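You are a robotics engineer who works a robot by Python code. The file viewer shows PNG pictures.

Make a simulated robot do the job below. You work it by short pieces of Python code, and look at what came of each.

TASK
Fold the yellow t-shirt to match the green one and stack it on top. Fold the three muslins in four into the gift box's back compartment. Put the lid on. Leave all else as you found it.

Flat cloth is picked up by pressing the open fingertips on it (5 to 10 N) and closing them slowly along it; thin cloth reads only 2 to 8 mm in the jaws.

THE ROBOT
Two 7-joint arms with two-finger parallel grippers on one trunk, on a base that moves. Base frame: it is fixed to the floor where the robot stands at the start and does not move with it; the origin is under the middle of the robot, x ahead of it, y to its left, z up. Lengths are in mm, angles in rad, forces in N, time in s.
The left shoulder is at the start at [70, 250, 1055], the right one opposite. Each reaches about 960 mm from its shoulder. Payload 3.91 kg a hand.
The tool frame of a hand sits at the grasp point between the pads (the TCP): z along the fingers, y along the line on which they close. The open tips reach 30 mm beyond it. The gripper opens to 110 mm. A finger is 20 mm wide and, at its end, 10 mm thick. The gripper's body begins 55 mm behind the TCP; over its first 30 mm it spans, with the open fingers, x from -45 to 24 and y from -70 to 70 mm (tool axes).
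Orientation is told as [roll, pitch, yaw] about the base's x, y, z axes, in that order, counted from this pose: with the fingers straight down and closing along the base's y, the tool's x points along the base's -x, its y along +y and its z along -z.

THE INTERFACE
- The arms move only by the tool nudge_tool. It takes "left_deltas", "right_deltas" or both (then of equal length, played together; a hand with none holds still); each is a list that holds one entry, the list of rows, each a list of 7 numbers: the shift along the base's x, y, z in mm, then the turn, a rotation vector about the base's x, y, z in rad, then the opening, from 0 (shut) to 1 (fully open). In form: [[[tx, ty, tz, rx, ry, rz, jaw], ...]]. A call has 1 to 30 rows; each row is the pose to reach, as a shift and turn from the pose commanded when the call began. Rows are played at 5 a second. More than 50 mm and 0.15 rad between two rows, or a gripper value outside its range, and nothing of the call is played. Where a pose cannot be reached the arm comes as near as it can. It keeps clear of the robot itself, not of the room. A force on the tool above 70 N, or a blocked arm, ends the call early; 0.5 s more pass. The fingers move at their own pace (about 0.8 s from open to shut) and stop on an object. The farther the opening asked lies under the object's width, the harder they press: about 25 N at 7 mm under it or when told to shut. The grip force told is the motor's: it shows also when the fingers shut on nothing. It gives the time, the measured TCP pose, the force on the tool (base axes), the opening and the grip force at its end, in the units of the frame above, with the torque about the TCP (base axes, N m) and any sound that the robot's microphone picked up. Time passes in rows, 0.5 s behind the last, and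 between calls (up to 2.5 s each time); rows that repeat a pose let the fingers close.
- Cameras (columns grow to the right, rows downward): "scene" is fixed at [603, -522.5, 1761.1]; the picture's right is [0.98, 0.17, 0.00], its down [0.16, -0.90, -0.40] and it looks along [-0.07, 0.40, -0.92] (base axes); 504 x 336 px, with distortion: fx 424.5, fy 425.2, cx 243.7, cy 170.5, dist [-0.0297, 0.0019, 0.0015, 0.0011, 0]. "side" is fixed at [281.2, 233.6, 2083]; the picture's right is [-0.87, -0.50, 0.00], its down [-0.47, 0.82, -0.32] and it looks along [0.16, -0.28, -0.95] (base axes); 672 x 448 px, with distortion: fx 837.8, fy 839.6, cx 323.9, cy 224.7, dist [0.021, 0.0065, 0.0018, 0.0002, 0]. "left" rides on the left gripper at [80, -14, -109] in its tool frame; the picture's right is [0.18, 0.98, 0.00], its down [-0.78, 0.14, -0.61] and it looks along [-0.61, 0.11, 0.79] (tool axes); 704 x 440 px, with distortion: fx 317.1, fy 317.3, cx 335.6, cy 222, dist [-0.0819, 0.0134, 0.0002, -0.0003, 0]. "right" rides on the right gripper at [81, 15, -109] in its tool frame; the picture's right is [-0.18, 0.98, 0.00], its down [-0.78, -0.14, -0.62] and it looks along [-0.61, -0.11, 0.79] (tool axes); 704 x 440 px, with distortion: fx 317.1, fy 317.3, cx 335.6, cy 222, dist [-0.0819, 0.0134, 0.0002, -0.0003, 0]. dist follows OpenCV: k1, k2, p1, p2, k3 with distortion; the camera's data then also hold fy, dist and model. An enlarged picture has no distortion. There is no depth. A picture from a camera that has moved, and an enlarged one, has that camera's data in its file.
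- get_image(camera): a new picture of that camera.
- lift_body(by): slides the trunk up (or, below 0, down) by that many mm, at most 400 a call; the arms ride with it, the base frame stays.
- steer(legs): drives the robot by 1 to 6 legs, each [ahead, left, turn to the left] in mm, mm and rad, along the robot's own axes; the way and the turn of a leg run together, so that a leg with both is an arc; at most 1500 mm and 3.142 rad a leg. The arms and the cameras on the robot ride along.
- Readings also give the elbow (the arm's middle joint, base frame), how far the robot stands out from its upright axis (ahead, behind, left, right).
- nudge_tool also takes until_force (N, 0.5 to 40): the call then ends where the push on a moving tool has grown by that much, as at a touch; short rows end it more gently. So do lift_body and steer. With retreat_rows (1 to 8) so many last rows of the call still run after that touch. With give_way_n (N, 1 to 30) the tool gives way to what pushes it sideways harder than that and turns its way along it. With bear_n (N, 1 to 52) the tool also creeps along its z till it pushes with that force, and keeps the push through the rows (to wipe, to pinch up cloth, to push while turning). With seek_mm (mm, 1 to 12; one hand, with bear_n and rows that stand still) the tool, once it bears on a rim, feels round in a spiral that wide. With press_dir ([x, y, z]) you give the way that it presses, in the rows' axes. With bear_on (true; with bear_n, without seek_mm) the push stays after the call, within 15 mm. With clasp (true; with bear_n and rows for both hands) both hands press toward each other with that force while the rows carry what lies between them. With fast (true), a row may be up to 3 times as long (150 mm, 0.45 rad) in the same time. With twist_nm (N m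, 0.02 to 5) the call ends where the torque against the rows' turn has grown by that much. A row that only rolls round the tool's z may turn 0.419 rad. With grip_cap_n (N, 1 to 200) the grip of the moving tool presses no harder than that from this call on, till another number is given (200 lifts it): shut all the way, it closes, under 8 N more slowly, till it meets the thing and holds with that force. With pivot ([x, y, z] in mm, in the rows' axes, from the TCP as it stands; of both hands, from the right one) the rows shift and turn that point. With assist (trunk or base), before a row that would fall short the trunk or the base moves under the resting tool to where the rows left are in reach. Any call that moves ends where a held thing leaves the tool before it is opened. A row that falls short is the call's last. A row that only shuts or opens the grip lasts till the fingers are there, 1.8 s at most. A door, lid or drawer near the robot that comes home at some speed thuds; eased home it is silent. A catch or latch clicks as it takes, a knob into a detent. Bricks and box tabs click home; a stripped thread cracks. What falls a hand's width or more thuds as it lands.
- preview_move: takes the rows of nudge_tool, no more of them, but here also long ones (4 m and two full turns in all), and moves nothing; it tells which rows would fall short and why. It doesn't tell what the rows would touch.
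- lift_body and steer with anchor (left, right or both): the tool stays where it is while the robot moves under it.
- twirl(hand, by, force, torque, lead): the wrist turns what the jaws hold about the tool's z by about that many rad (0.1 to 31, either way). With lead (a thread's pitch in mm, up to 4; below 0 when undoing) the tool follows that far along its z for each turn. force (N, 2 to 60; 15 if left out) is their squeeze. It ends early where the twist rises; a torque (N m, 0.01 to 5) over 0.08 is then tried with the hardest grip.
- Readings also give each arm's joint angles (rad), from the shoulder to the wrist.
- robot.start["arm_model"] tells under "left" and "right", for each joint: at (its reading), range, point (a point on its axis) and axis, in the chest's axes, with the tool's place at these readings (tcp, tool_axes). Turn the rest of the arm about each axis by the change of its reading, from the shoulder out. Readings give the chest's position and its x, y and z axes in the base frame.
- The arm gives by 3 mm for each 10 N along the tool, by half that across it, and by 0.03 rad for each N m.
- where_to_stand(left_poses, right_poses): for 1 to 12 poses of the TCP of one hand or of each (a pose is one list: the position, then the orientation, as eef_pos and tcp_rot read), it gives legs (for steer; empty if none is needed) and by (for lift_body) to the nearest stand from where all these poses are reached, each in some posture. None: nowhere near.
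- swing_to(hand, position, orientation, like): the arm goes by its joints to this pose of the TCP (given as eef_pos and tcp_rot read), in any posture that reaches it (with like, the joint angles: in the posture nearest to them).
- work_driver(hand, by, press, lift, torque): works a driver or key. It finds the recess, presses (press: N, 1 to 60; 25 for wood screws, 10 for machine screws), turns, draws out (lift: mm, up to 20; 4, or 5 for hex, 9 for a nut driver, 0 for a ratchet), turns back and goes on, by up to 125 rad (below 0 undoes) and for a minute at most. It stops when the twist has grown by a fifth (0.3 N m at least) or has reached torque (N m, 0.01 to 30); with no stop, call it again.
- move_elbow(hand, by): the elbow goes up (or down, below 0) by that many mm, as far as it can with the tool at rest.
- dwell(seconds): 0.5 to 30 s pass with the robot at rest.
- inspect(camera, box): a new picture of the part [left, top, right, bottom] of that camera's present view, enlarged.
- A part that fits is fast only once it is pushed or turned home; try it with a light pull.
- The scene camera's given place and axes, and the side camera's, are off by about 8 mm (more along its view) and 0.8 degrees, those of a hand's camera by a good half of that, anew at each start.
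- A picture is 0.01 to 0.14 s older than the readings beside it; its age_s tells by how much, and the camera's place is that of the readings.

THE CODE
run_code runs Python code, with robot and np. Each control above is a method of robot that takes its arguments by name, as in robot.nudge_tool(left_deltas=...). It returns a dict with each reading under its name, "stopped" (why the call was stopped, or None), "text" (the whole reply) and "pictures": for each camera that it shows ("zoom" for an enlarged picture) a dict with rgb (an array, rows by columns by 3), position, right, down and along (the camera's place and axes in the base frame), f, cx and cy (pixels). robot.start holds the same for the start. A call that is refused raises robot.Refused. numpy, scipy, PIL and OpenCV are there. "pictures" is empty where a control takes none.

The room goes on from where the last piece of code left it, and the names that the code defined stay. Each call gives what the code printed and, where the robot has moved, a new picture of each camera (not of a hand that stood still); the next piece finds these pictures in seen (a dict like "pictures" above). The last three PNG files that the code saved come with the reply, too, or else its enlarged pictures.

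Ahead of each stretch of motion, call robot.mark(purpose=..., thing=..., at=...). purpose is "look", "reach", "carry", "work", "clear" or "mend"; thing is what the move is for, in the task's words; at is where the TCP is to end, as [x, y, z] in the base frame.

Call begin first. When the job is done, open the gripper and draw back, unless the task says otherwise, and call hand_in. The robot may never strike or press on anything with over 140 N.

Request:
begin()

```text
The code runs in /workdir/runs/start0.
t: 0.0
left_eef_pos: [467.2, 179.2, 1012.8]
left_tcp_rot: [-0.005, -0.003, 0.0]
left_ft_force: [0.0, 0.0, 0.0]
left_wrist_torque: [0.0, 0.0, 0.0]
left_opening: 109.8
left_gripper_force: 0.1
left_joint angles: [1.899, 0.812, -1.527, 2.079, 1.902, -1.696, 1.293]
left_elbow: [344.1, 527.2, 1148.9]
right_eef_pos: [347.2, -583.3, 1025.9]
right_tcp_rot: [-0.003, -0.002, -0.003]
right_ft_force: [0.0, 0.0, 0.0]
right_wrist_torque: [0.0, 0.0, 0.0]
right_opening: 109.8
right_gripper_force: 0.0
right_joint angles: [1.852, -0.093, 1.351, 1.97, 1.222, 1.679, 1.218]
right_elbow: [453.1, -232.1, 1170.2]
trunk travel left (down, up): [-490.0, 450.0]
robot x, y, heading: [-3.5, -2.2, -0.0]
stands out: [540.0, 290.0, 600.0, 650.0]
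chest position: [4.0, 0.1, 1054.6]
chest axes: [[1.0, 0.0, -0.0037], [0.0, 1.0, 0.0], [0.0037, 0.0, 1.0]]
at 0 s; pictures: scene, right, left, side
```

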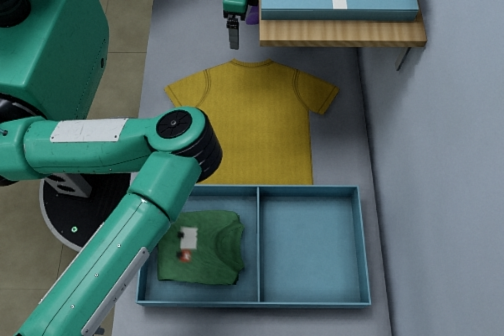

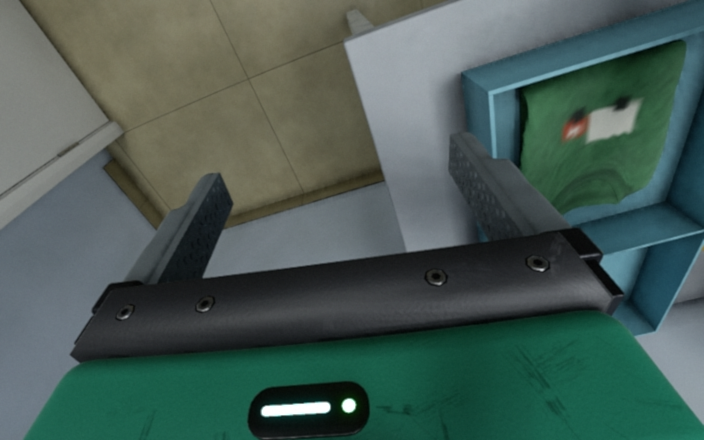

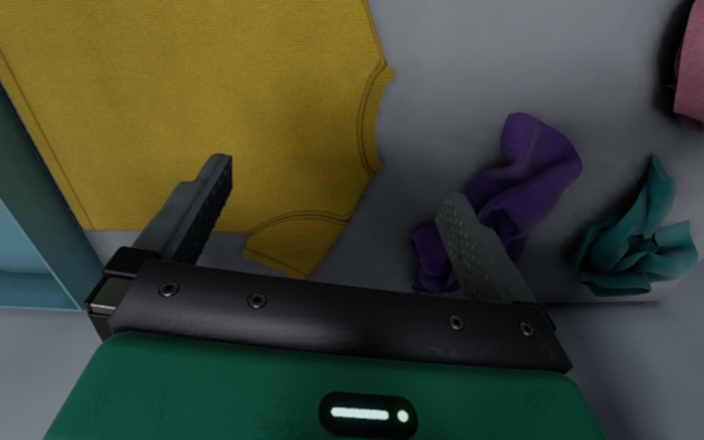

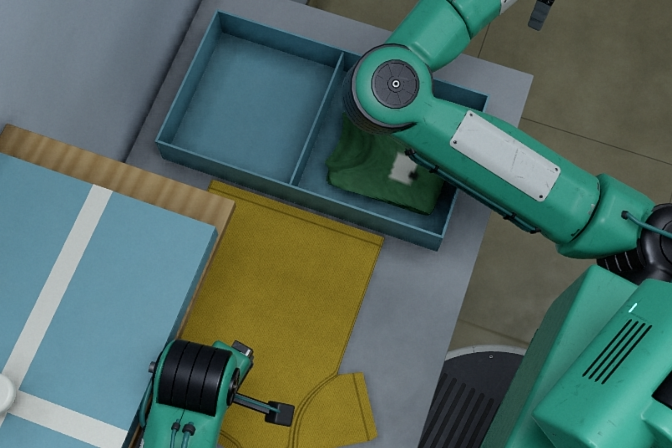

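```python
import pprint
s=robot.start
for k,v in s.items():
    if k not in('pictures',): print(k, v)
for c,p in s['pictures'].items():
    print(c,{k:(v if k!='rgb' else v.shape) for k,v in p.items()})
from PIL import Image
for c in ['scene','side']:
    im=Image.fromarray(s['pictures'][c]['rgb']); im.resize((im.width*3,im.height*3),Image.LANCZOS).save(f'{c}0.png')
```

```text
stopped None
text t: 0.0
left_eef_pos: [467.2, 179.2, 1012.8]
left_tcp_rot: [-0.005, -0.003, 0.0]
left_ft_force: [0.0, 0.0, 0.0]
left_wrist_torque: [0.0, 0.0, 0.0]
left_opening: 109.8
left_gripper_force: 0.1
left_joint angles: [1.899, 0.812, -1.527, 2.079, 1.902, -1.696, 1.293]
left_elbow: [344.1, 527.2, 1148.9]
right_eef_pos: [347.2, -583.3, 1025.9]
right_tcp_rot: [-0.003, -0.002, -0.003]
right_ft_force: [0.0, 0.0, 0.0]
right_wrist_torque: [0.0, 0.0, 0.0]
right_opening: 109.8
right_gripper_force: 0.0
right_joint angles: [1.852, -0.093, 1.351, 1.97, 1.222, 1.679, 1.218]
right_elbow: [453.1, -232.1, 1170.2]
trunk travel left (down, up): [-490.0, 450.0]
robot x, y, heading: [-3.5, -2.2, -0.0]
stands out: [540.0, 290.0, 600.0, 650.0]
chest position: [4.0, 0.1, 1054.6]
chest axes: [[1.0, 0.0, -0.0037], [0.0, 1.0, 0.0], [0.0037, 0.0, 1.0]]
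t 0.0
left_eef_pos [467.2, 179.2, 1012.8]
left_tcp_rot [-0.005, -0.003, 0.0]
left_ft_force [0.0, 0.0, 0.0]
left_wrist_torque [0.0, 0.0, 0.0]
left_opening 109.8
left_gripper_force 0.1
left_joint angles [1.899, 0.812, -1.527, 2.079, 1.902, -1.696, 1.293]
left_elbow [344.1, 527.2, 1148.9]
right_eef_pos [347.2, -583.3, 1025.9]
right_tcp_rot [-0.003, -0.002, -0.003]
right_ft_force [0.0, 0.0, 0.0]
right_wrist_torque [0.0, 0.0, 0.0]
right_opening 109.8
right_gripper_force 0.0
right_joint angles [1.852, -0.093, 1.351, 1.97, 1.222, 1.679, 1.218]
right_elbow [453.1, -232.1, 1170.2]
trunk travel left (down, up) [-490.0, 450.0]
robot x, y, heading [-3.5, -2.2, -0.0]
stands out [540.0, 290.0, 600.0, 650.0]
chest position [4.0, 0.1, 1054.6]
chest axes [[1.0, 0.0, -0.0037], [0.0, 1.0, 0.0], [0.0037, 0.0, 1.0]]
arm_model {'left': {'at': [1.89839, 0.81228, -1.52681, 2.07834, 1.90241, -1.69646, 1.29242], 'range': [[-1.15192, 2.96706], [-0.40143, 2.56563], [-2.56563, 2.56563], [0.03491, 2.51327], [-2.86234, 2.86234], [-2.00713, 2.00713], [-3.00197, 3.00197]], 'point': [[66.1, 174.4, 0.6], [66.1, 250.0, 0.6], [144.2, 337.1, 27.4], [339.7, 526.5, 95.6], [389.7, 419.7, 118.0], [457.8, 179.8, 151.7], [458.4, 179.5, 96.7]], 'axis': [[0.0, -1.0, 0.0], [-0.3252, 0.0, 0.9457], [-0.6505, -0.7258, -0.2237], [0.355, -0.0302, -0.9344], [-0.2707, 0.9533, -0.1336], [-0.9616, -0.2742, -0.0081], [-0.0101, 0.0058, 0.9999]], 'slides': [False, False, False, False, False, False, False], 'tcp': [459.7, 178.7, -38.3], 'tool_axes': [[-0.9999, 0.0006, -0.0101], [0.0007, 1.0, -0.0058], [0.0101, -0.0058, -0.9999]]}, 'right': {'at': [1.85232, -0.09268, 1.35088, 1.97013, 1.22191, 1.67883, 1.21754], 'range': [[-1.15192, 2.96706], [-0.40143, 2.56563], [-2.56563, 2.56563], [0.03491, 2.51327], [-2.86234, 2.86234], [-2.00713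, 2.00713], [-3.00197, 3.00197]], 'point': [[66.1, -174.4, 0.6], [66.1, -250.0, 0.6], [180.8, -238.9, 34.2], [448.8, -232.4, 117.3], [425.4, -348.5, 137.0], [337.8, -582.9, 164.0], [338.3, -583.0, 109.0]], 'axis': [[0.0, -1.0, 0.0], [0.2814, 0.0, -0.9596], [0.9555, 0.0926, 0.2802], [0.294, -0.2172, -0.9308], [-0.3482, -0.9313, 0.1074], [0.937, -0.3492, 0.0102], [0.0097, -0.0032, -0.9999]], 'slides': [False, False, False, False, False, False, False], 'tcp': [339.6, -583.5, -25.9], 'tool_axes': [[-0.9999, 0.0034, -0.0097], [0.0034, 1.0, -0.0031], [0.0097, -0.0032, -0.9999]]}}
scene {'position': array([ 603. , -522.5, 1761.1]), 'right': array([0.9849, 0.173 , 0.    ]), 'down': array([ 0.1584, -0.9016, -0.4025]), 'along': array([-0.0696,  0.3965, -0.9154]), 'f': 424.5, 'cx': 243.7, 'cy': 170.5, 'fy': 425.2, 'dist': array([-0.0297,  0.0019,  0.0015,  0.0011,  0.    ]), 'model': 'radial', 'age_s': 0.065, 'rgb': (336, 504, 3)}
right {'position': array([ 265.8, -567.5, 1134.9]), 'right': array([ 0.1809,  0.9835, -0.0015]), 'down': array([ 0.7745, -0.1416,  0.6165]), 'along': array([ 0.6061, -0.1128, -0.7873]), 'f': 317.1, 'cx': 335.6, 'cy': 222.0, 'fy': 317.3, 'dist': array([-0.0819,  0.0134,  0.0002, -0.0003,  0.    ]), 'model': 'radial', 'age_s': 0.038, 'rgb': (440, 704, 3)}
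left {'position': array([ 386.3,  164.4, 1121.7]), 'right': array([-0.178 ,  0.984 , -0.0045]), 'down': array([0.7747, 0.143 , 0.616 ]), 'along': array([ 0.6068,  0.1061, -0.7878]), 'f': 317.1, 'cx': 335.6, 'cy': 222.0, 'fy': 317.3, 'dist': array([-0.0819,  0.0134,  0.0002, -0.0003,  0.    ]), 'model': 'radial', 'age_s': 0.042, 'rgb': (440, 704, 3)}
side {'position': array([ 281.2,  233.6, 2083. ]), 'right': array([-0.8682, -0.4963,  0.    ]), 'down': array([-0.4701,  0.8223, -0.3208]), 'along': array([ 0.1592, -0.2785, -0.9471]), 'f': 837.8, 'cx': 323.9, 'cy': 224.7, 'fy': 839.6, 'dist': array([0.021 , 0.0065, 0.0018, 0.0002, 0.    ]), 'model': 'radial', 'age_s': 0.044, 'rgb': (448, 672, 3)}
at 0 s; pictures: scene0.png
```

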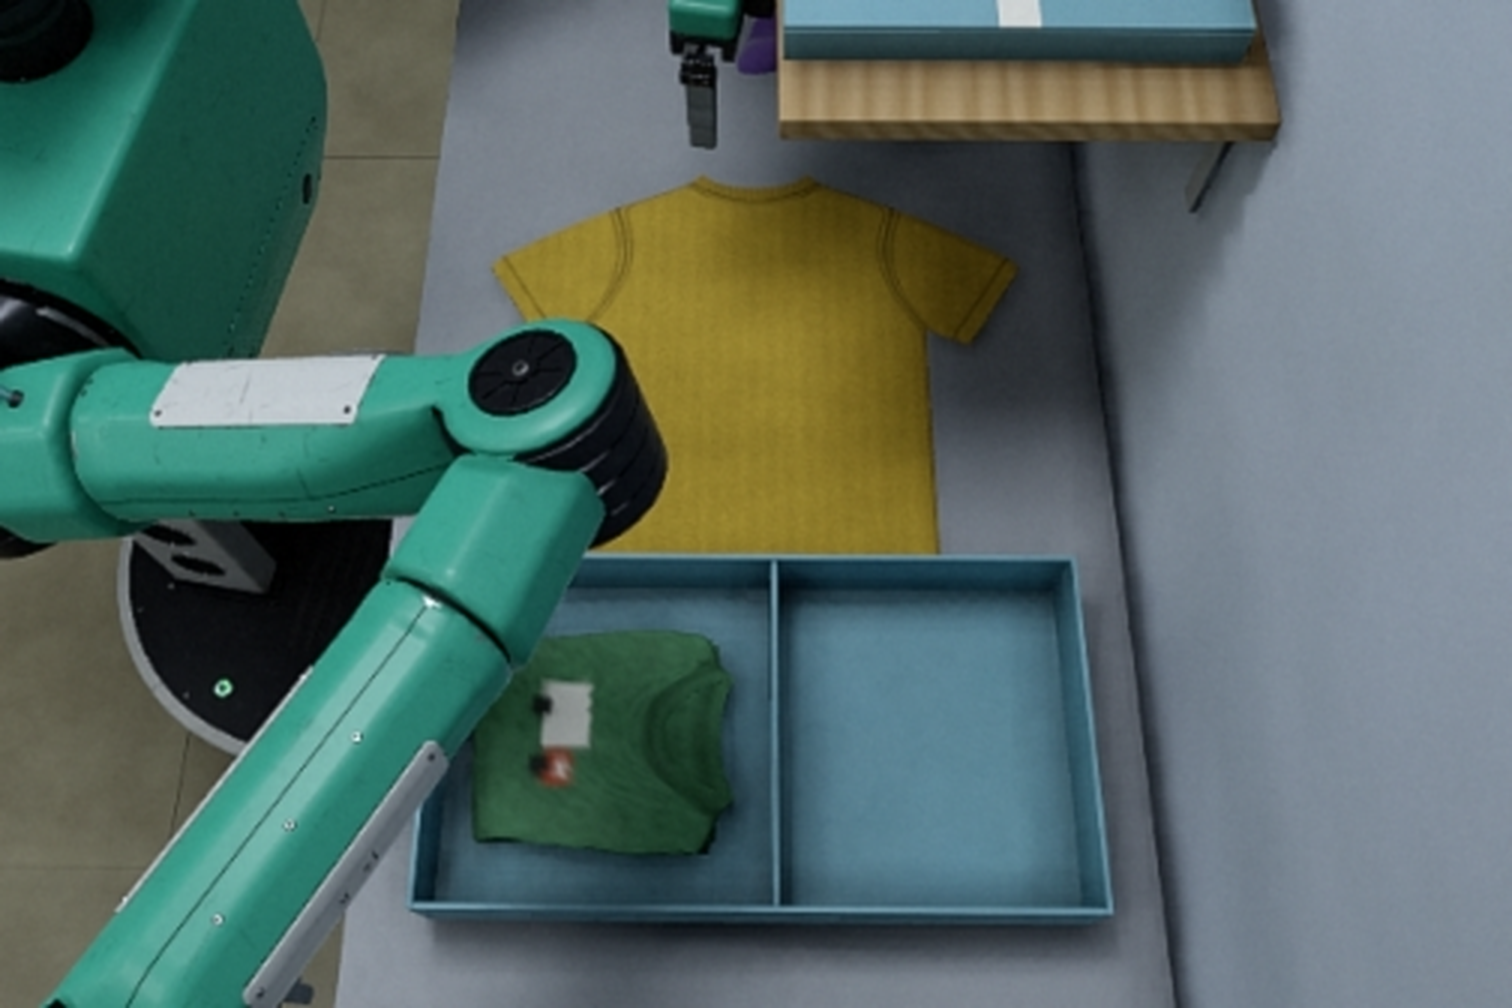

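View /workdir/runs/start0/side0.png

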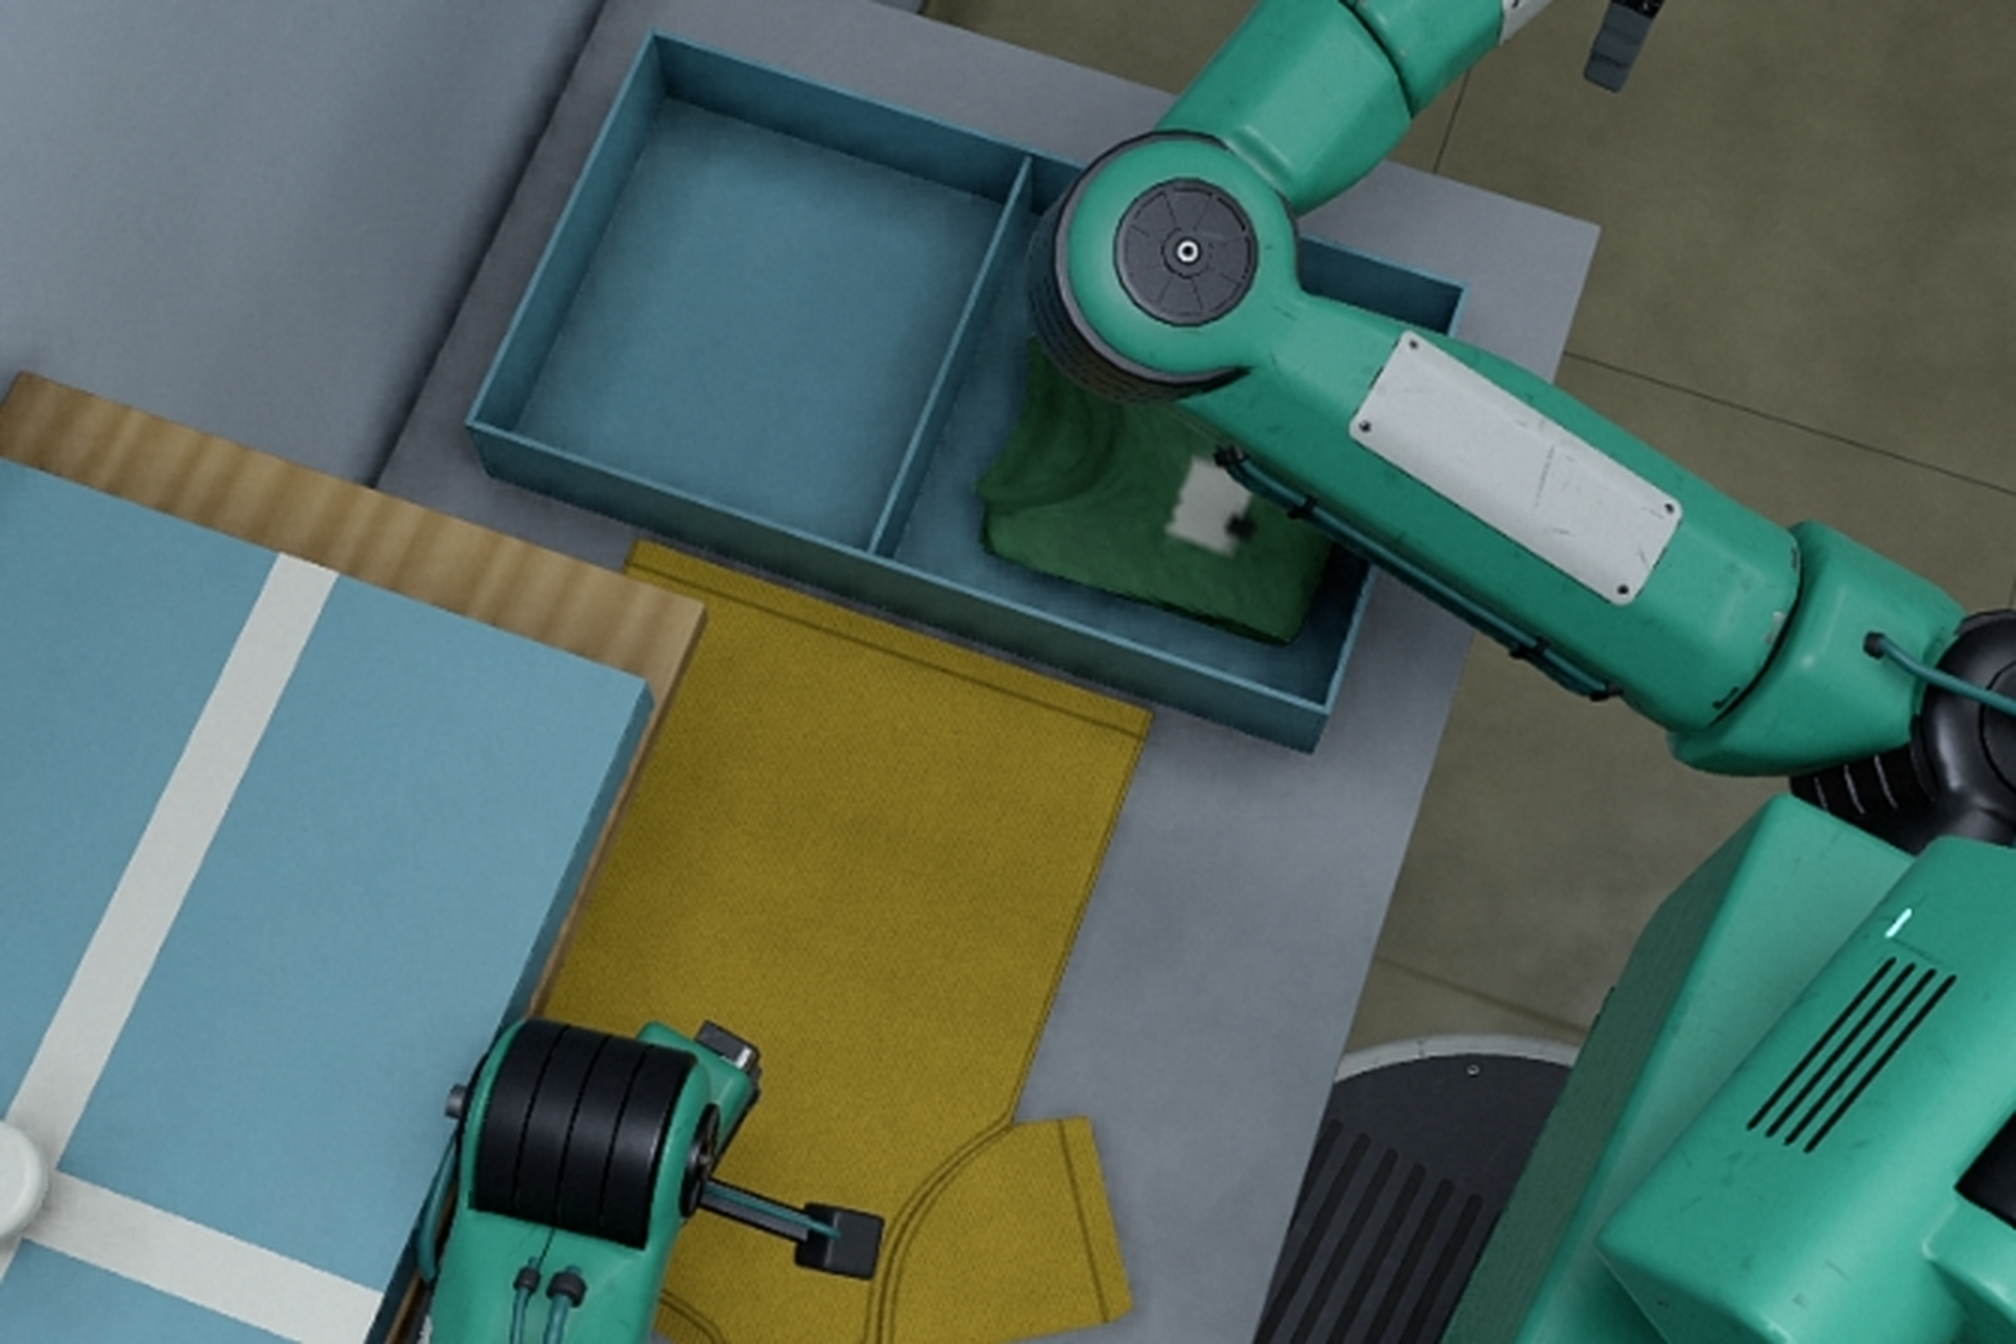

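```python
r=robot.inspect(camera='scene',box=[130,185,270,310])
r=robot.inspect(camera='side',box=[300,110,480,250])
r=robot.inspect(camera='right',box=[460,20,704,260])
print(r['pictures']['zoom'].keys())
```

```text
dict_keys(['position', 'right', 'down', 'along', 'f', 'cx', 'cy', 'age_s', 'rgb'])
at 0 s; pictures: 002_zoom.png, 003_zoom.png, 004_zoom.png
```

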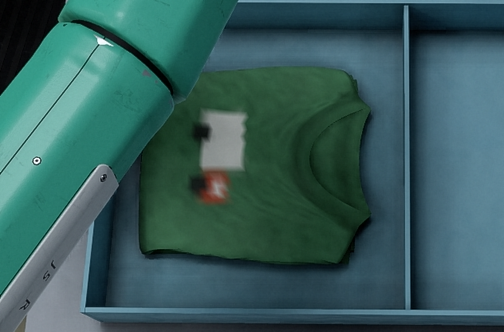

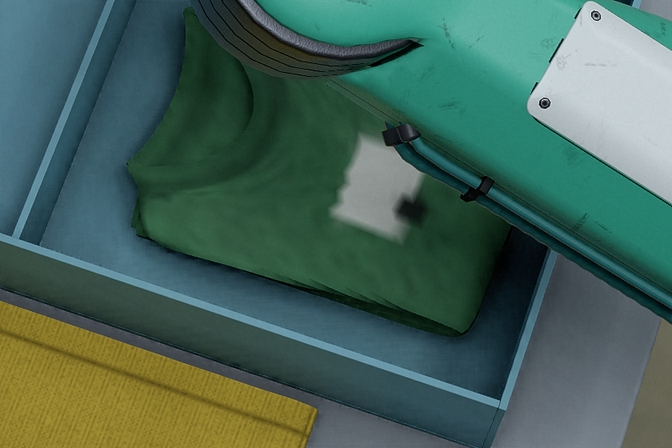

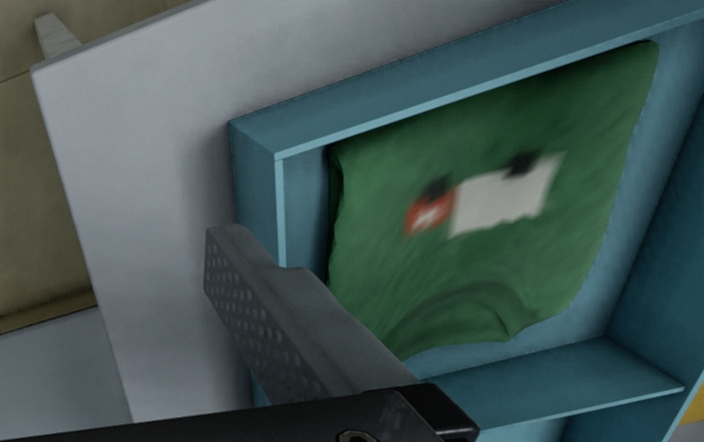

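```python
import cv2
from scipy.spatial.transform import Rotation as Rot
np.set_printoptions(precision=1,suppress=True,linewidth=160)
def ray(p,u,v):
    K=np.array([[p['f'],0,p['cx']],[0,p.get('fy',p['f']),p['cy']],[0,0,1.]])
    d=p.get('dist',None)
    if d is not None:
        xy=cv2.undistortPointsIter(np.array([[[u,v]]],float),K,np.array(d,float),None,None,(3,50,1e-9))[0,0]
    else: xy=[(u-p['cx'])/p['f'],(v-p['cy'])/p['f']]
    r=xy[0]*np.array(p['right'])+xy[1]*np.array(p['down'])+np.array(p['along'])
    return np.array(p['position'],float),r/np.linalg.norm(r)
def onz(p,u,v,z):
    o,d=ray(p,u,v); return o+d*(z-o[2])/d[2]
def tri(*obs):
    A=np.zeros((3,3));b=np.zeros(3);R=[]
    for p,u,v in obs:
        o,d=ray(p,u,v);M=np.eye(3)-np.outer(d,d);A+=M;b+=M@o;R.append((o,M))
    x=np.linalg.solve(A,b)
    return x,[round(float(np.linalg.norm(M@(x-o))),1) for o,M in R]
def proj(p,X):
    X=np.atleast_2d(np.array(X,float))-p['position']
    c=np.stack([X@p['right'],X@p['down'],X@p['along']],1)
    x=c[:,0]/c[:,2];y=c[:,1]/c[:,2]
    d=p.get('dist',None)
    if d is not None:
        r2=x*x+y*y;k=1+d[0]*r2+d[1]*r2*r2+d[4]*r2**3
        x,y=x*k+2*d[2]*x*y+d[3]*(r2+2*x*x),y*k+d[2]*(r2+2*y*y)+2*d[3]*x*y
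    return np.stack([x*p['f']+p['cx'],y*p.get('fy',p['f'])+p['cy']],1)
P0=robot.start['pictures'];sc,sd,L0,R0=P0['scene'],P0['side'],P0['left'],P0['right']
t3=lambda u,v:((u+.5)/3-.5,(v+.5)/3-.5)
pts={'box far -y':((1111,912),(654,32)),'box far +y':((1074,558),(467,425)),'box near -y':((411,906),(1467,286)),
'div -y':((778,908),(1030,155)),'div +y':((774,559),(872,551)),'sleeve near top':((492,267),(1131,1311)),
'shelf near top':((780,121),(705,604)),'shelf far top':((1279,122),(22,372)),'lid near top':((785,31),(645,681)),
'green collar +y':((732,678),(977,484))}
for k,(a,b) in pts.items(): print(k,tri((sc,*t3(*a)),(sd,*t3(*b))))
```

```text
box far -y (array([ 843. , -377.4,  839.9]), [2.4, 2.4])
box far +y (array([ 798.6, -118.3,  844.5]), [2.4, 2.4])
box near -y (array([ 365.7, -458.1,  848.5]), [0.3, 0.3])
div -y (array([ 615.5, -414.2,  841. ]), [0.9, 0.9])
div +y (array([ 570.4, -161.7,  850.5]), [1.9, 1.9])
sleeve near top (array([266.1, 104.7, 783. ]), [2.4, 2.4])
shelf near top (array([ 541.1,   -9.8, 1164.9]), [0.6, 0.6])
shelf far top (array([ 832.6,   41.5, 1164.9]), [2.1, 2.1])
lid near top (array([ 536.5,   34.4, 1191.7]), [0.2, 0.2])
green collar +y (array([ 552.7, -243.5,  793.6]), [1.3, 1.3])
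at 0 s; pictures: none, as the robot has not moved
```

```python
TH=np.arctan2(0.173,0.9849)
U=np.array([np.cos(TH),np.sin(TH),0]);V=np.array([-np.sin(TH),np.cos(TH),0]);Z=np.array([0,0,1.])
def W(u,v,z): return u*U+v*V+z*Z
def T(X): X=np.array(X,float); return np.array([X@U,X@V,X[2]])
def ortho(p,z,ur,vr,s=1.0,grid=50,name=None):
    # picture: right = +u, up = +v
    us=np.arange(ur[0],ur[1],1/s);vs=np.arange(vr[1],vr[0],-1/s)
    uu,vv=np.meshgrid(us,vs)
    X=uu[...,None]*U+vv[...,None]*V+z*Z
    X=X.reshape(-1,3)
    px=proj(p,X).astype(np.float32)
    c=(X-p['position']);dep=c@p['along'];rr=np.hypot(c@p['right'],c@p['down'])/np.maximum(dep,1e-6)
    px[(dep<=0)|(rr>1.7)]=-100
    px=px.reshape(len(vs),len(us),2)
    im=cv2.remap(np.ascontiguousarray(p['rgb']),px[...,0],px[...,1],cv2.INTER_CUBIC)
    if grid:
        ov=im.copy()
        for u in range(int(np.ceil(ur[0]/grid))*grid,int(ur[1]),grid):
            x=int(round((u-ur[0])*s));cv2.line(ov,(x,0),(x,im.shape[0]),(255,255,255),1)
        for v in range(int(np.ceil(vr[0]/grid))*grid,int(vr[1]),grid):
            y=int(round((vr[1]-v)*s));cv2.line(ov,(0,y),(im.shape[1],y),(255,255,255),1)
        im=cv2.addWeighted(im,.75,ov,.25,0)
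        for u in range(int(np.ceil(ur[0]/grid))*grid,int(ur[1]),grid):
            x=int(round((u-ur[0])*s));cv2.putText(im,str(u),(x+2,12),0,.4,(255,255,0),1)
        for v in range(int(np.ceil(vr[0]/grid))*grid,int(vr[1]),grid):
            y=int(round((vr[1]-v)*s));cv2.putText(im,str(v),(2,y-2),0,.4,(255,255,0),1)
    if name: Image.fromarray(im).save(name)
    return im
for k,(a,b) in pts.items(): print(k,T(tri((sc,*t3(*a)),(sd,*t3(*b)))[0]))
a=ortho(sc,780,(150,900),(-650,300),1.0);b=ortho(sd,780,(150,900),(-650,300),1.0)
Image.fromarray(np.hstack([a,b])).save('o1.png')
ortho(L0,780,(150,900),(-250,700),1.0,name='o2.png');
```

```text
box far -y [ 764.9 -517.6  839.9]
box far +y [ 766.1 -254.7  844.5]
box near -y [ 280.9 -514.5  848.5]
div -y [ 534.6 -514.5  841. ]
div +y [ 533.9 -257.9  850.5]
sleeve near top [280.2  57.1 783. ]
shelf near top [ 531.3 -103.3 1164.9]
shelf far top [ 827.2 -103.2 1164.9]
lid near top [ 534.4  -58.9 1191.7]
green collar +y [ 502.2 -335.4  793.6]
at 0 s; pictures: o1.png, o2.png
```

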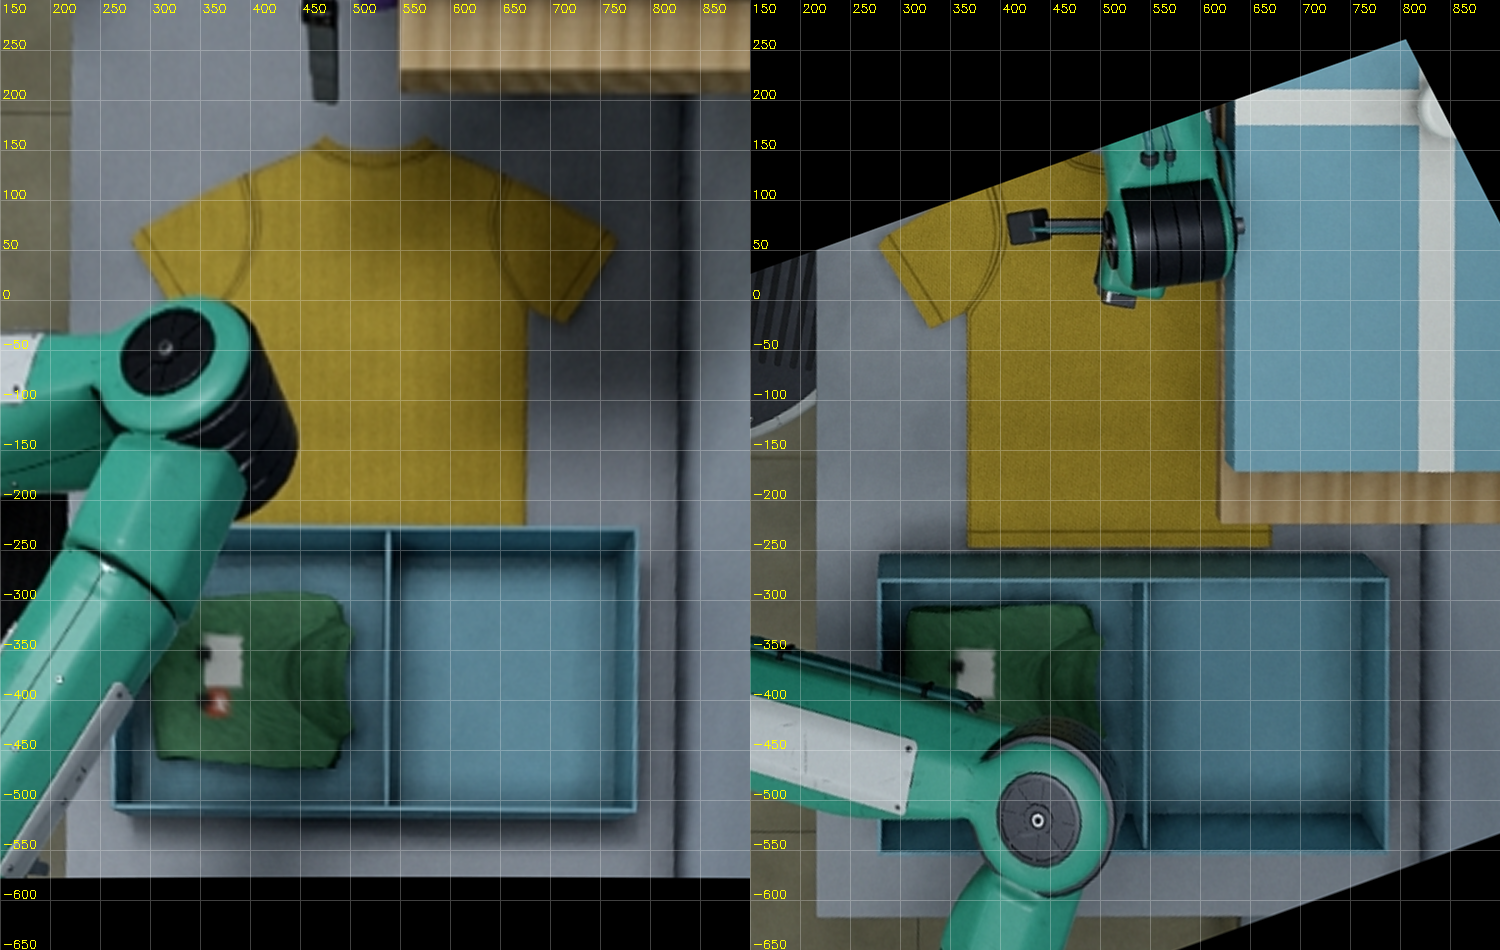

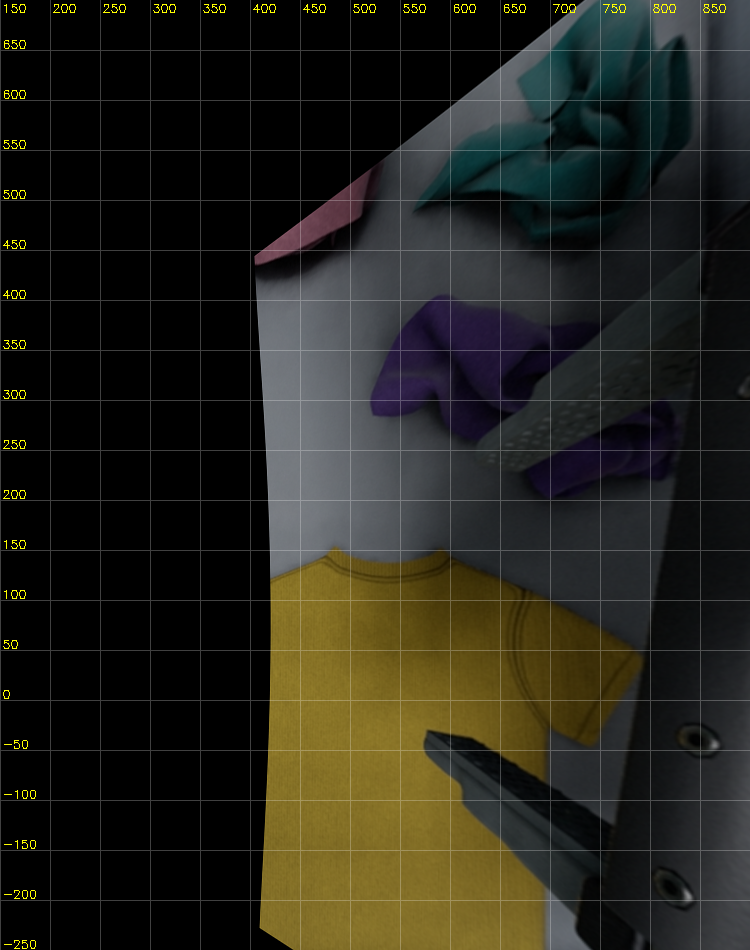

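```python
for c in ['left','right']:
    im=Image.fromarray(P0[c]['rgb']); a=np.array(im.resize((im.width*2,im.height*2),Image.LANCZOS)).astype(float)
    Image.fromarray((255*(a/255)**0.7).astype('uint8')).save(f'{c}0.png')
```

```text
at 0 s; pictures: left0.png, right0.png
```

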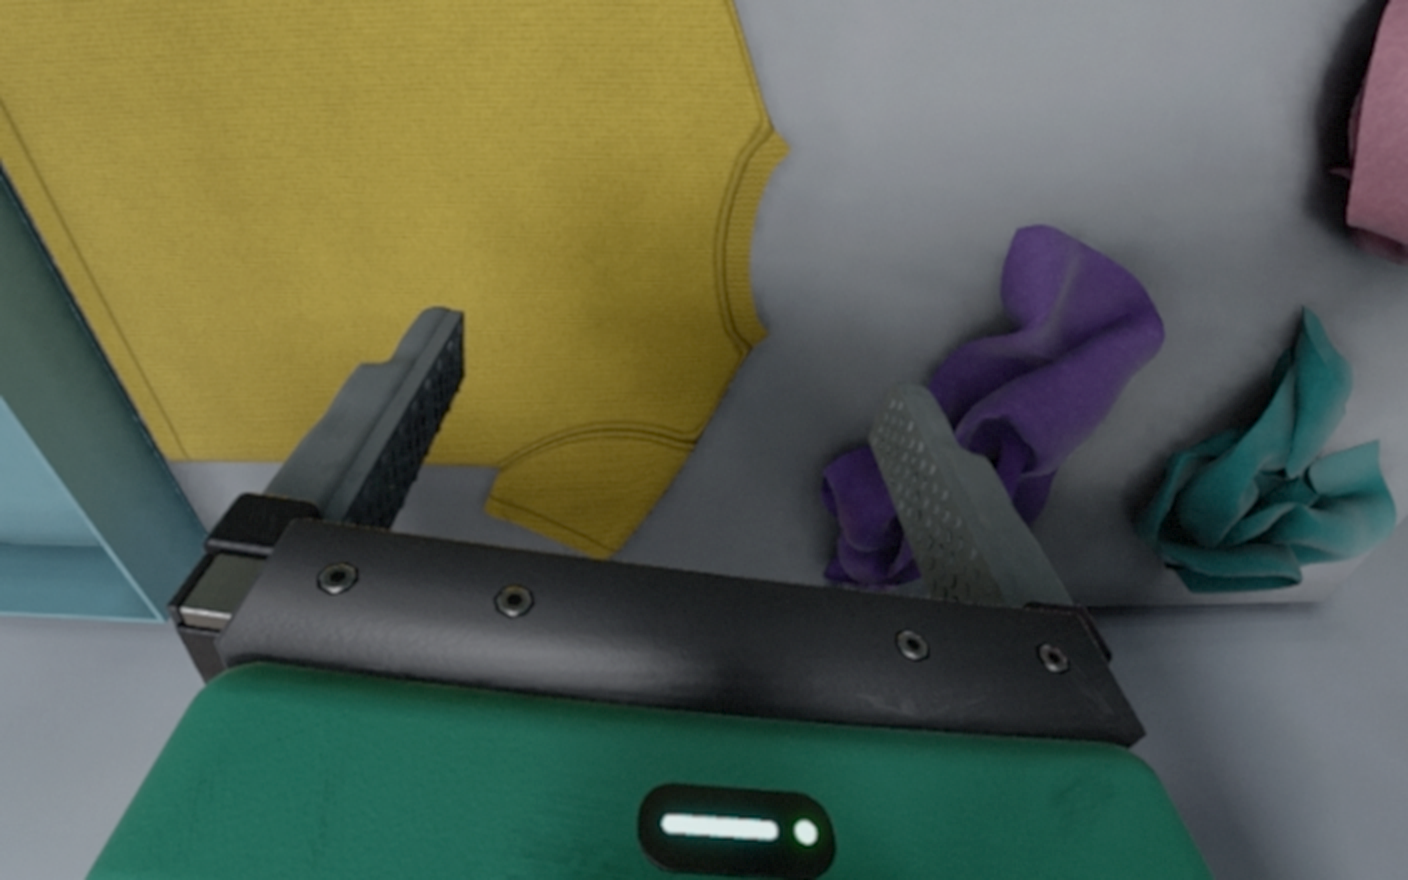

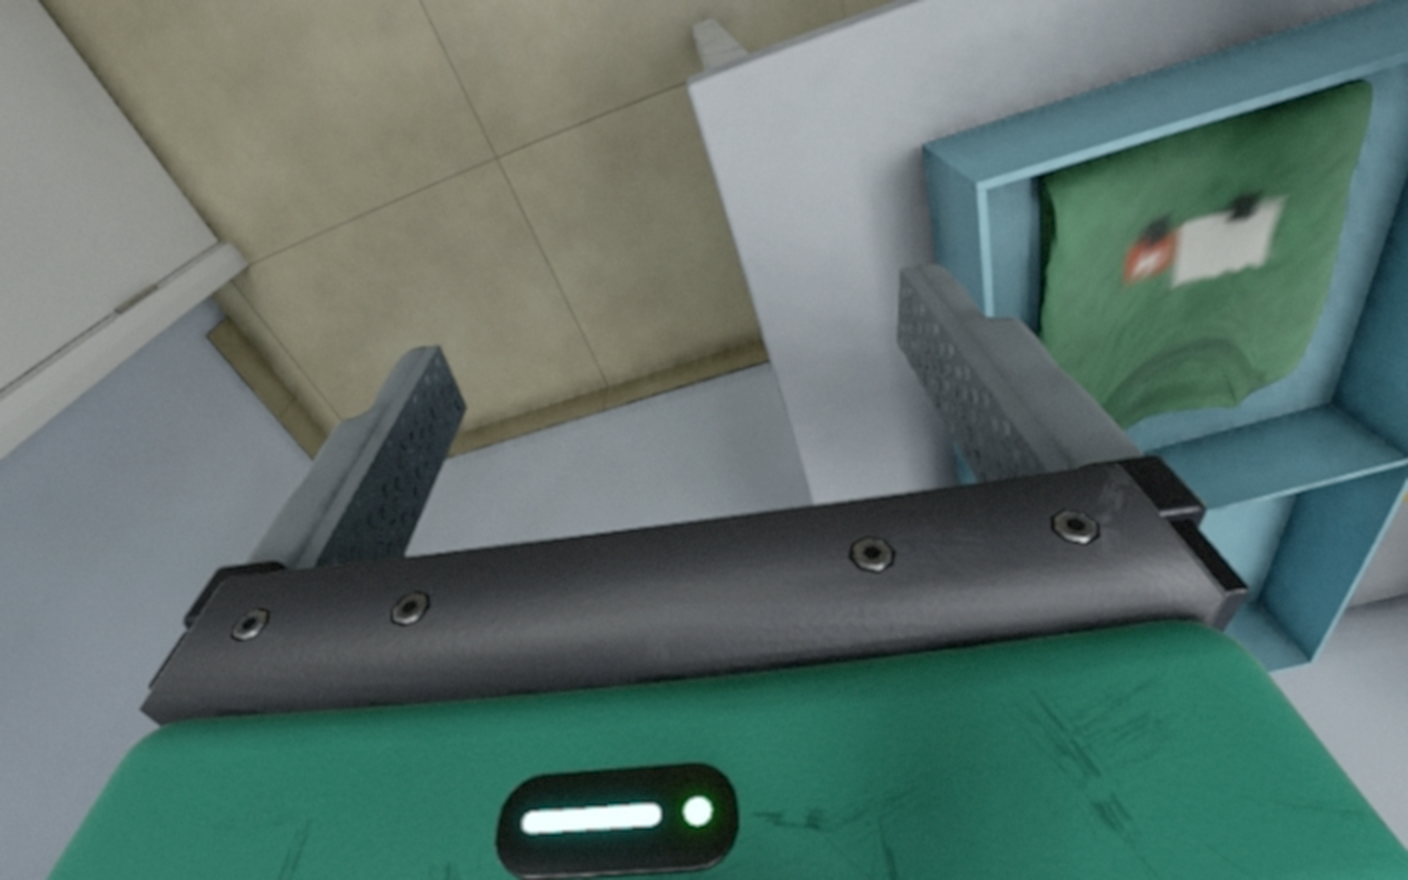

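```python
from scipy.optimize import least_squares
t2=lambda u,v:((u+.5)/2-.5,(v+.5)/2-.5)
obs={ # name:(plane,[(cam,px)])
'bf-':('rim',[('scene',t3(1112,913)),('side',t3(654,31)),('right',t2(1312,660))]),
'bf+':('rim',[('scene',t3(1075,557)),('side',t3(466,426)),('left',t2(166,622))]),
'bn-':('rim',[('scene',t3(410,907)),('side',t3(1468,286)),('right',t2(978,185))]),
'd-':('rim',[('scene',t3(778,908)),('side',t3(1030,155))]),
'd+':('rim',[('scene',t3(774,559)),('side',t3(872,551)),('right',t2(1406,461))]),
'slv n top':('tab',[('scene',t3(492,267)),('side',t3(1131,1311))]),
'slv f top':('tab',[('scene',t3(1019,267)),('left',t2(610,560))]),
'slv f bot':('tab',[('scene',t3(969,346)),('left',t2(485,509))]),
'col n':('tab',[('scene',t3(702,175)),('left',t2(790,149))]),
'col f':('tab',[('scene',t3(809,175)),('left',t2(767,334))]),
'hem f':('tab',[('side',t3(637,540)),('left',t2(167,460))]),
'tab corner':('tab',[('side',t3(1601,227)),('right',t2(688,84))]),
'shelf n':('shelf',[('scene',t3(780,121)),('side',t3(705,604))]),
'shelf f':('shelf',[('scene',t3(1279,122)),('side',t3(22,372))]),
}
cams=['scene','side','left','right']
def adj(p,d):
    q=dict(p);R=Rot.from_rotvec(d[3:]).as_matrix()
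    q['position']=np.array(p['position'])+d[:3]
    for k in('right','down','along'): q[k]=R@np.array(p[k])
    return q
names=list(obs)
X0=np.array([tri(*[(P0[c],*px) for c,px in obs[n][1]])[0] for n in names])
def unpack(x):
    C={c:adj(P0[c],x[6*i:6*i+6]) for i,c in enumerate(cams)}
    zs=dict(zip(['tab','rim','shelf'],x[24:27]))
    X={n:np.array([*x[27+2*i:29+2*i],zs[obs[n][0]]]) for i,n in enumerate(names)}
    return C,zs,X
def res(x):
    C,zs,X=unpack(x);r=[]
    for n in names:
        for c,px in obs[n][1]: r+=list((proj(C[c],X[n])[0]-px)/0.5)
    for i,c in enumerate(cams):
        sp,sr=(6,0.008) if i<2 else (3.5,0.006)
        r+=list(x[6*i:6*i+3]/sp)+list(x[6*i+3:6*i+6]/sr)
    return np.array(r)
x0=np.r_[np.zeros(24),790,845,1165,X0[:,:2].ravel()]
sol=least_squares(res,x0,x_scale=np.r_[np.tile([5,5,5,.01,.01,.01],4),np.ones(len(x0)-24)*5])
C0,zs,XX=unpack(sol.x);print(sol.cost,zs)
for i,c in enumerate(cams): print(c,sol.x[6*i:6*i+3],sol.x[6*i+3:6*i+6]*1000)
for n in names: print(n,T(XX[n]))
print(sol.fun)
print(np.sqrt(np.diag(np.linalg.inv(sol.jac.T@sol.jac)))[24:30])
```

```text
12718.816529066486 {'tab': np.float64(793.2916574993138), 'rim': np.float64(854.4006091020623), 'shelf': np.float64(1166.1535639583742)}
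scene [ 43.   55.  -37.2] [-10.8  66.8  68.2]
side [ 66.9 -24.3   2.4] [19.7 89.7 34.3]
left [-46.    8.1 -10.9] [-5.9 37.7 42.9]
right [  8.7 -18.6  22.7] [  91.6  188.9 -165.1]
bf- [ 718.6 -419.4  854.4]
bf+ [ 717.4 -215.7  854.4]
bn- [ 263.5 -498.1  854.4]
d- [ 511.6 -474.1  854.4]
d+ [ 528.1 -274.1  854.4]
slv n top [233.3  64.1 793.3]
slv f top [697.4  81.2 793.3]
slv f bot [653.6  -2.  793.3]
col n [419.9 168.6 793.3]
col f [515.7 170.2 793.3]
hem f [ 622.9 -211.6  793.3]
tab corner [ 167.3 -593.1  793.3]
shelf n [ 516.3  -92.8 1166.2]
shelf f [ 789.6  -78.6 1166.2]
[-19.6 -46.9 -19.5  42.9 -67.6  34.7  -3.8  -0.4  -0.5  -1.    0.    2.6 -10.9  10.2  -2.8  -0.4   6.6   1.   -8.4   0.9  -6.7  -1.6  20.2  41.9 -15.5 -58.4
  34.8 -50.5  -0.2   1.8  -0.4   0.7   0.7  -2.9  -1.3  -0.5   0.4  -1.2  -0.5  -0.2   4.4   1.4   0.4  -1.4   3.2   1.3   0.4  -1.4   1.   -1.7   1.7  -0.6
  31.3  15.3   8.7  17.9   6.    3.8   3.    3.4   9.6  -6.5   7.1   0.7   7.2   9.2  -6.2  -1.4   8.3   8.5  11.1  -4.    0.4   2.5  11.2   4.3 -13.2   2.3
  -3.1  -1.    6.3   7.2   2.5  -5.3   6.5  15.3  31.5 -27.5]
[3.9 3.5 3.2 3.2 2.8 3.1]
at 0 s; pictures: none, as the robot has not moved
```

```python
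obs['bf-']=('rim',[('scene',t3(1112,913)),('side',t3(654,31))])
obs['bf+']=('rim',[('scene',t3(1075,557)),('side',t3(466,426)),('right',t2(1312,660))])
X0=np.array([tri(*[(P0[c],*px) for c,px in obs[n][1]])[0] for n in names])
x0=np.r_[np.zeros(24),790,845,1165,X0[:,:2].ravel()]
sol=least_squares(res,x0,x_scale=np.r_[np.tile([5,5,5,.01,.01,.01],4),np.ones(len(x0)-24)*5])
C0,zs,XX=unpack(sol.x);print(sol.cost,zs)
for i,c in enumerate(cams): print(c,sol.x[6*i:6*i+3],sol.x[6*i+3:6*i+6]*1000)
for n in names: print(n,T(XX[n]))
print(sol.fun)
print(np.sqrt(np.diag(np.linalg.inv(sol.jac.T@sol.jac)))[24:30])
print(T(onz(C0['left'],*t2(166,622),zs['rim'])))
```

```text
14.13208939442298 {'tab': np.float64(800.52702622257), 'rim': np.float64(869.5090378104635), 'shelf': np.float64(1176.8142322997933)}
scene [-2.9  3.2  1.4] [-1.6  3.3 -6.2]
side [-1.7  1.5 -0.4] [ -7.3  -8.1 -11.1]
left [-3.7  0.1 -0.8] [-1.2  6.  -4.3]
right [ 5.3 -1.7  0.5] [ 3.5 -1.2  3.4]
bf- [ 754.4 -519.8  869.5]
bf+ [ 759.  -261.   869.5]
bn- [ 280.1 -513.   869.5]
d- [ 529.2 -514.1  869.5]
d+ [ 531.4 -264.1  869.5]
slv n top [284.3  49.6 800.5]
slv f top [761.4  48.2 800.5]
slv f bot [709.7 -35.9 800.5]
col n [474.6 150.8 800.5]
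col f [573.8 148.5 800.5]
hem f [ 667.9 -253.3  800.5]
tab corner [ 214.8 -615.4  800.5]
shelf n [ 530.1 -109.2 1176.8]
shelf f [ 822.3 -112.2 1176.8]
[-0.4 -0.2 -0.3 -0.4 -0.  -1.  -0.1 -0.2 -0.7 -0.6 -0.2 -0.1 -0.9  0.8 -0.6 -0.2 -0.3 -0.8 -0.  -0.8 -0.3  1.6 -0.2 -0.1  0.9  0.4 -0.3  0.6 -0.2  0.2  0.3
 -1.2 -0.5 -0.2  0.7 -0.1  0.  -0.5  0.2  0.3  0.1 -0.1 -0.4  1.1  0.4  0.2  0.2  0.1 -0.   0.3  1.  -0.   0.3  0.4  0.  -0.6  0.1 -0.3  0.7  0.4  0.3  0.5
 -0.5  0.5  0.2 -0.2  0.4 -0.8 -0.3  0.3 -0.1 -0.9 -1.  -1.4 -1.1  0.  -0.2 -0.2  1.  -0.7  1.5 -0.5  0.1  0.6 -0.2  0.6]
[4.2 3.4 3.1 3.4 3.  3.3]
[ 756.  -255.1  869.5]
at 0 s; pictures: none, as the robot has not moved
```

```python
TH-=0.010
U=np.array([np.cos(TH),np.sin(TH),0]);V=np.array([-np.sin(TH),np.cos(TH),0])
DC={c:sol.x[6*i:6*i+6].copy() for i,c in enumerate(cams)}
for n in names: print(n,T(XX[n]))
ZT=800.
def fixc(p,c):
    if c in('scene','side'): return adj(p,DC[c])
    return p
def zoom(c,box):
    return fixc(robot.inspect(camera=c,box=[int(b) for b in box])['pictures']['zoom'],c)
zg=zoom('scene',[130,185,270,310]);zs_=zoom('side',[300,110,480,250])
a=ortho(zg,815,(260,560),(-530,-250),2.5,grid=20);b=ortho(zs_,815,(260,560),(-530,-250),2.5,grid=20)
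Image.fromarray(np.hstack([a,b])).save('o1.png')
a=ortho(C0['scene'],801,(200,850),(-300,200),1.2);b=ortho(C0['side'],801,(200,850),(-300,200),1.2)
Image.fromarray(np.hstack([a,b])).save('o2.png')
r=robot.preview_move(left_deltas=[[[250,0,-170,0,0,-1.4,0.4]]],right_deltas=[[[340,450,-180,0,0,1.73,0.4]]])
print(r)
```

```text
bf- [ 759.5 -512.3  869.5]
bf+ [ 761.5 -253.4  869.5]
bn- [ 285.2 -510.2  869.5]
d- [ 534.3 -508.8  869.5]
d+ [ 534.1 -258.8  869.5]
slv n top [283.8  52.4 800.5]
slv f top [760.9  55.8 800.5]
slv f bot [710.  -28.8 800.5]
col n [473.1 155.6 800.5]
col f [572.3 154.2 800.5]
hem f [ 670.4 -246.6  800.5]
tab corner [ 221.  -613.2  800.5]
shelf n [ 531.2 -103.9 1176.8]
shelf f [ 823.3 -103.9 1176.8]
{'stopped': None, 'text': "right hand would fall short: row 1 (row 1: the arm would meet the robot's body; short by 311.0 mm and 0.925 rad; another posture of the arm reaches the last pose; with assist the robot looks for a place from which the rows are in reach)", 'right hand would fall short': "row 1 (row 1: the arm would meet the robot's body; short by 311.0 mm and 0.925 rad; another posture of the arm reaches the last pose; with assist the robot looks for a place from which the rows are in reach)", 'pictures': {}}
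at 0 s; pictures: scene, side, o1.png, o2.png
```

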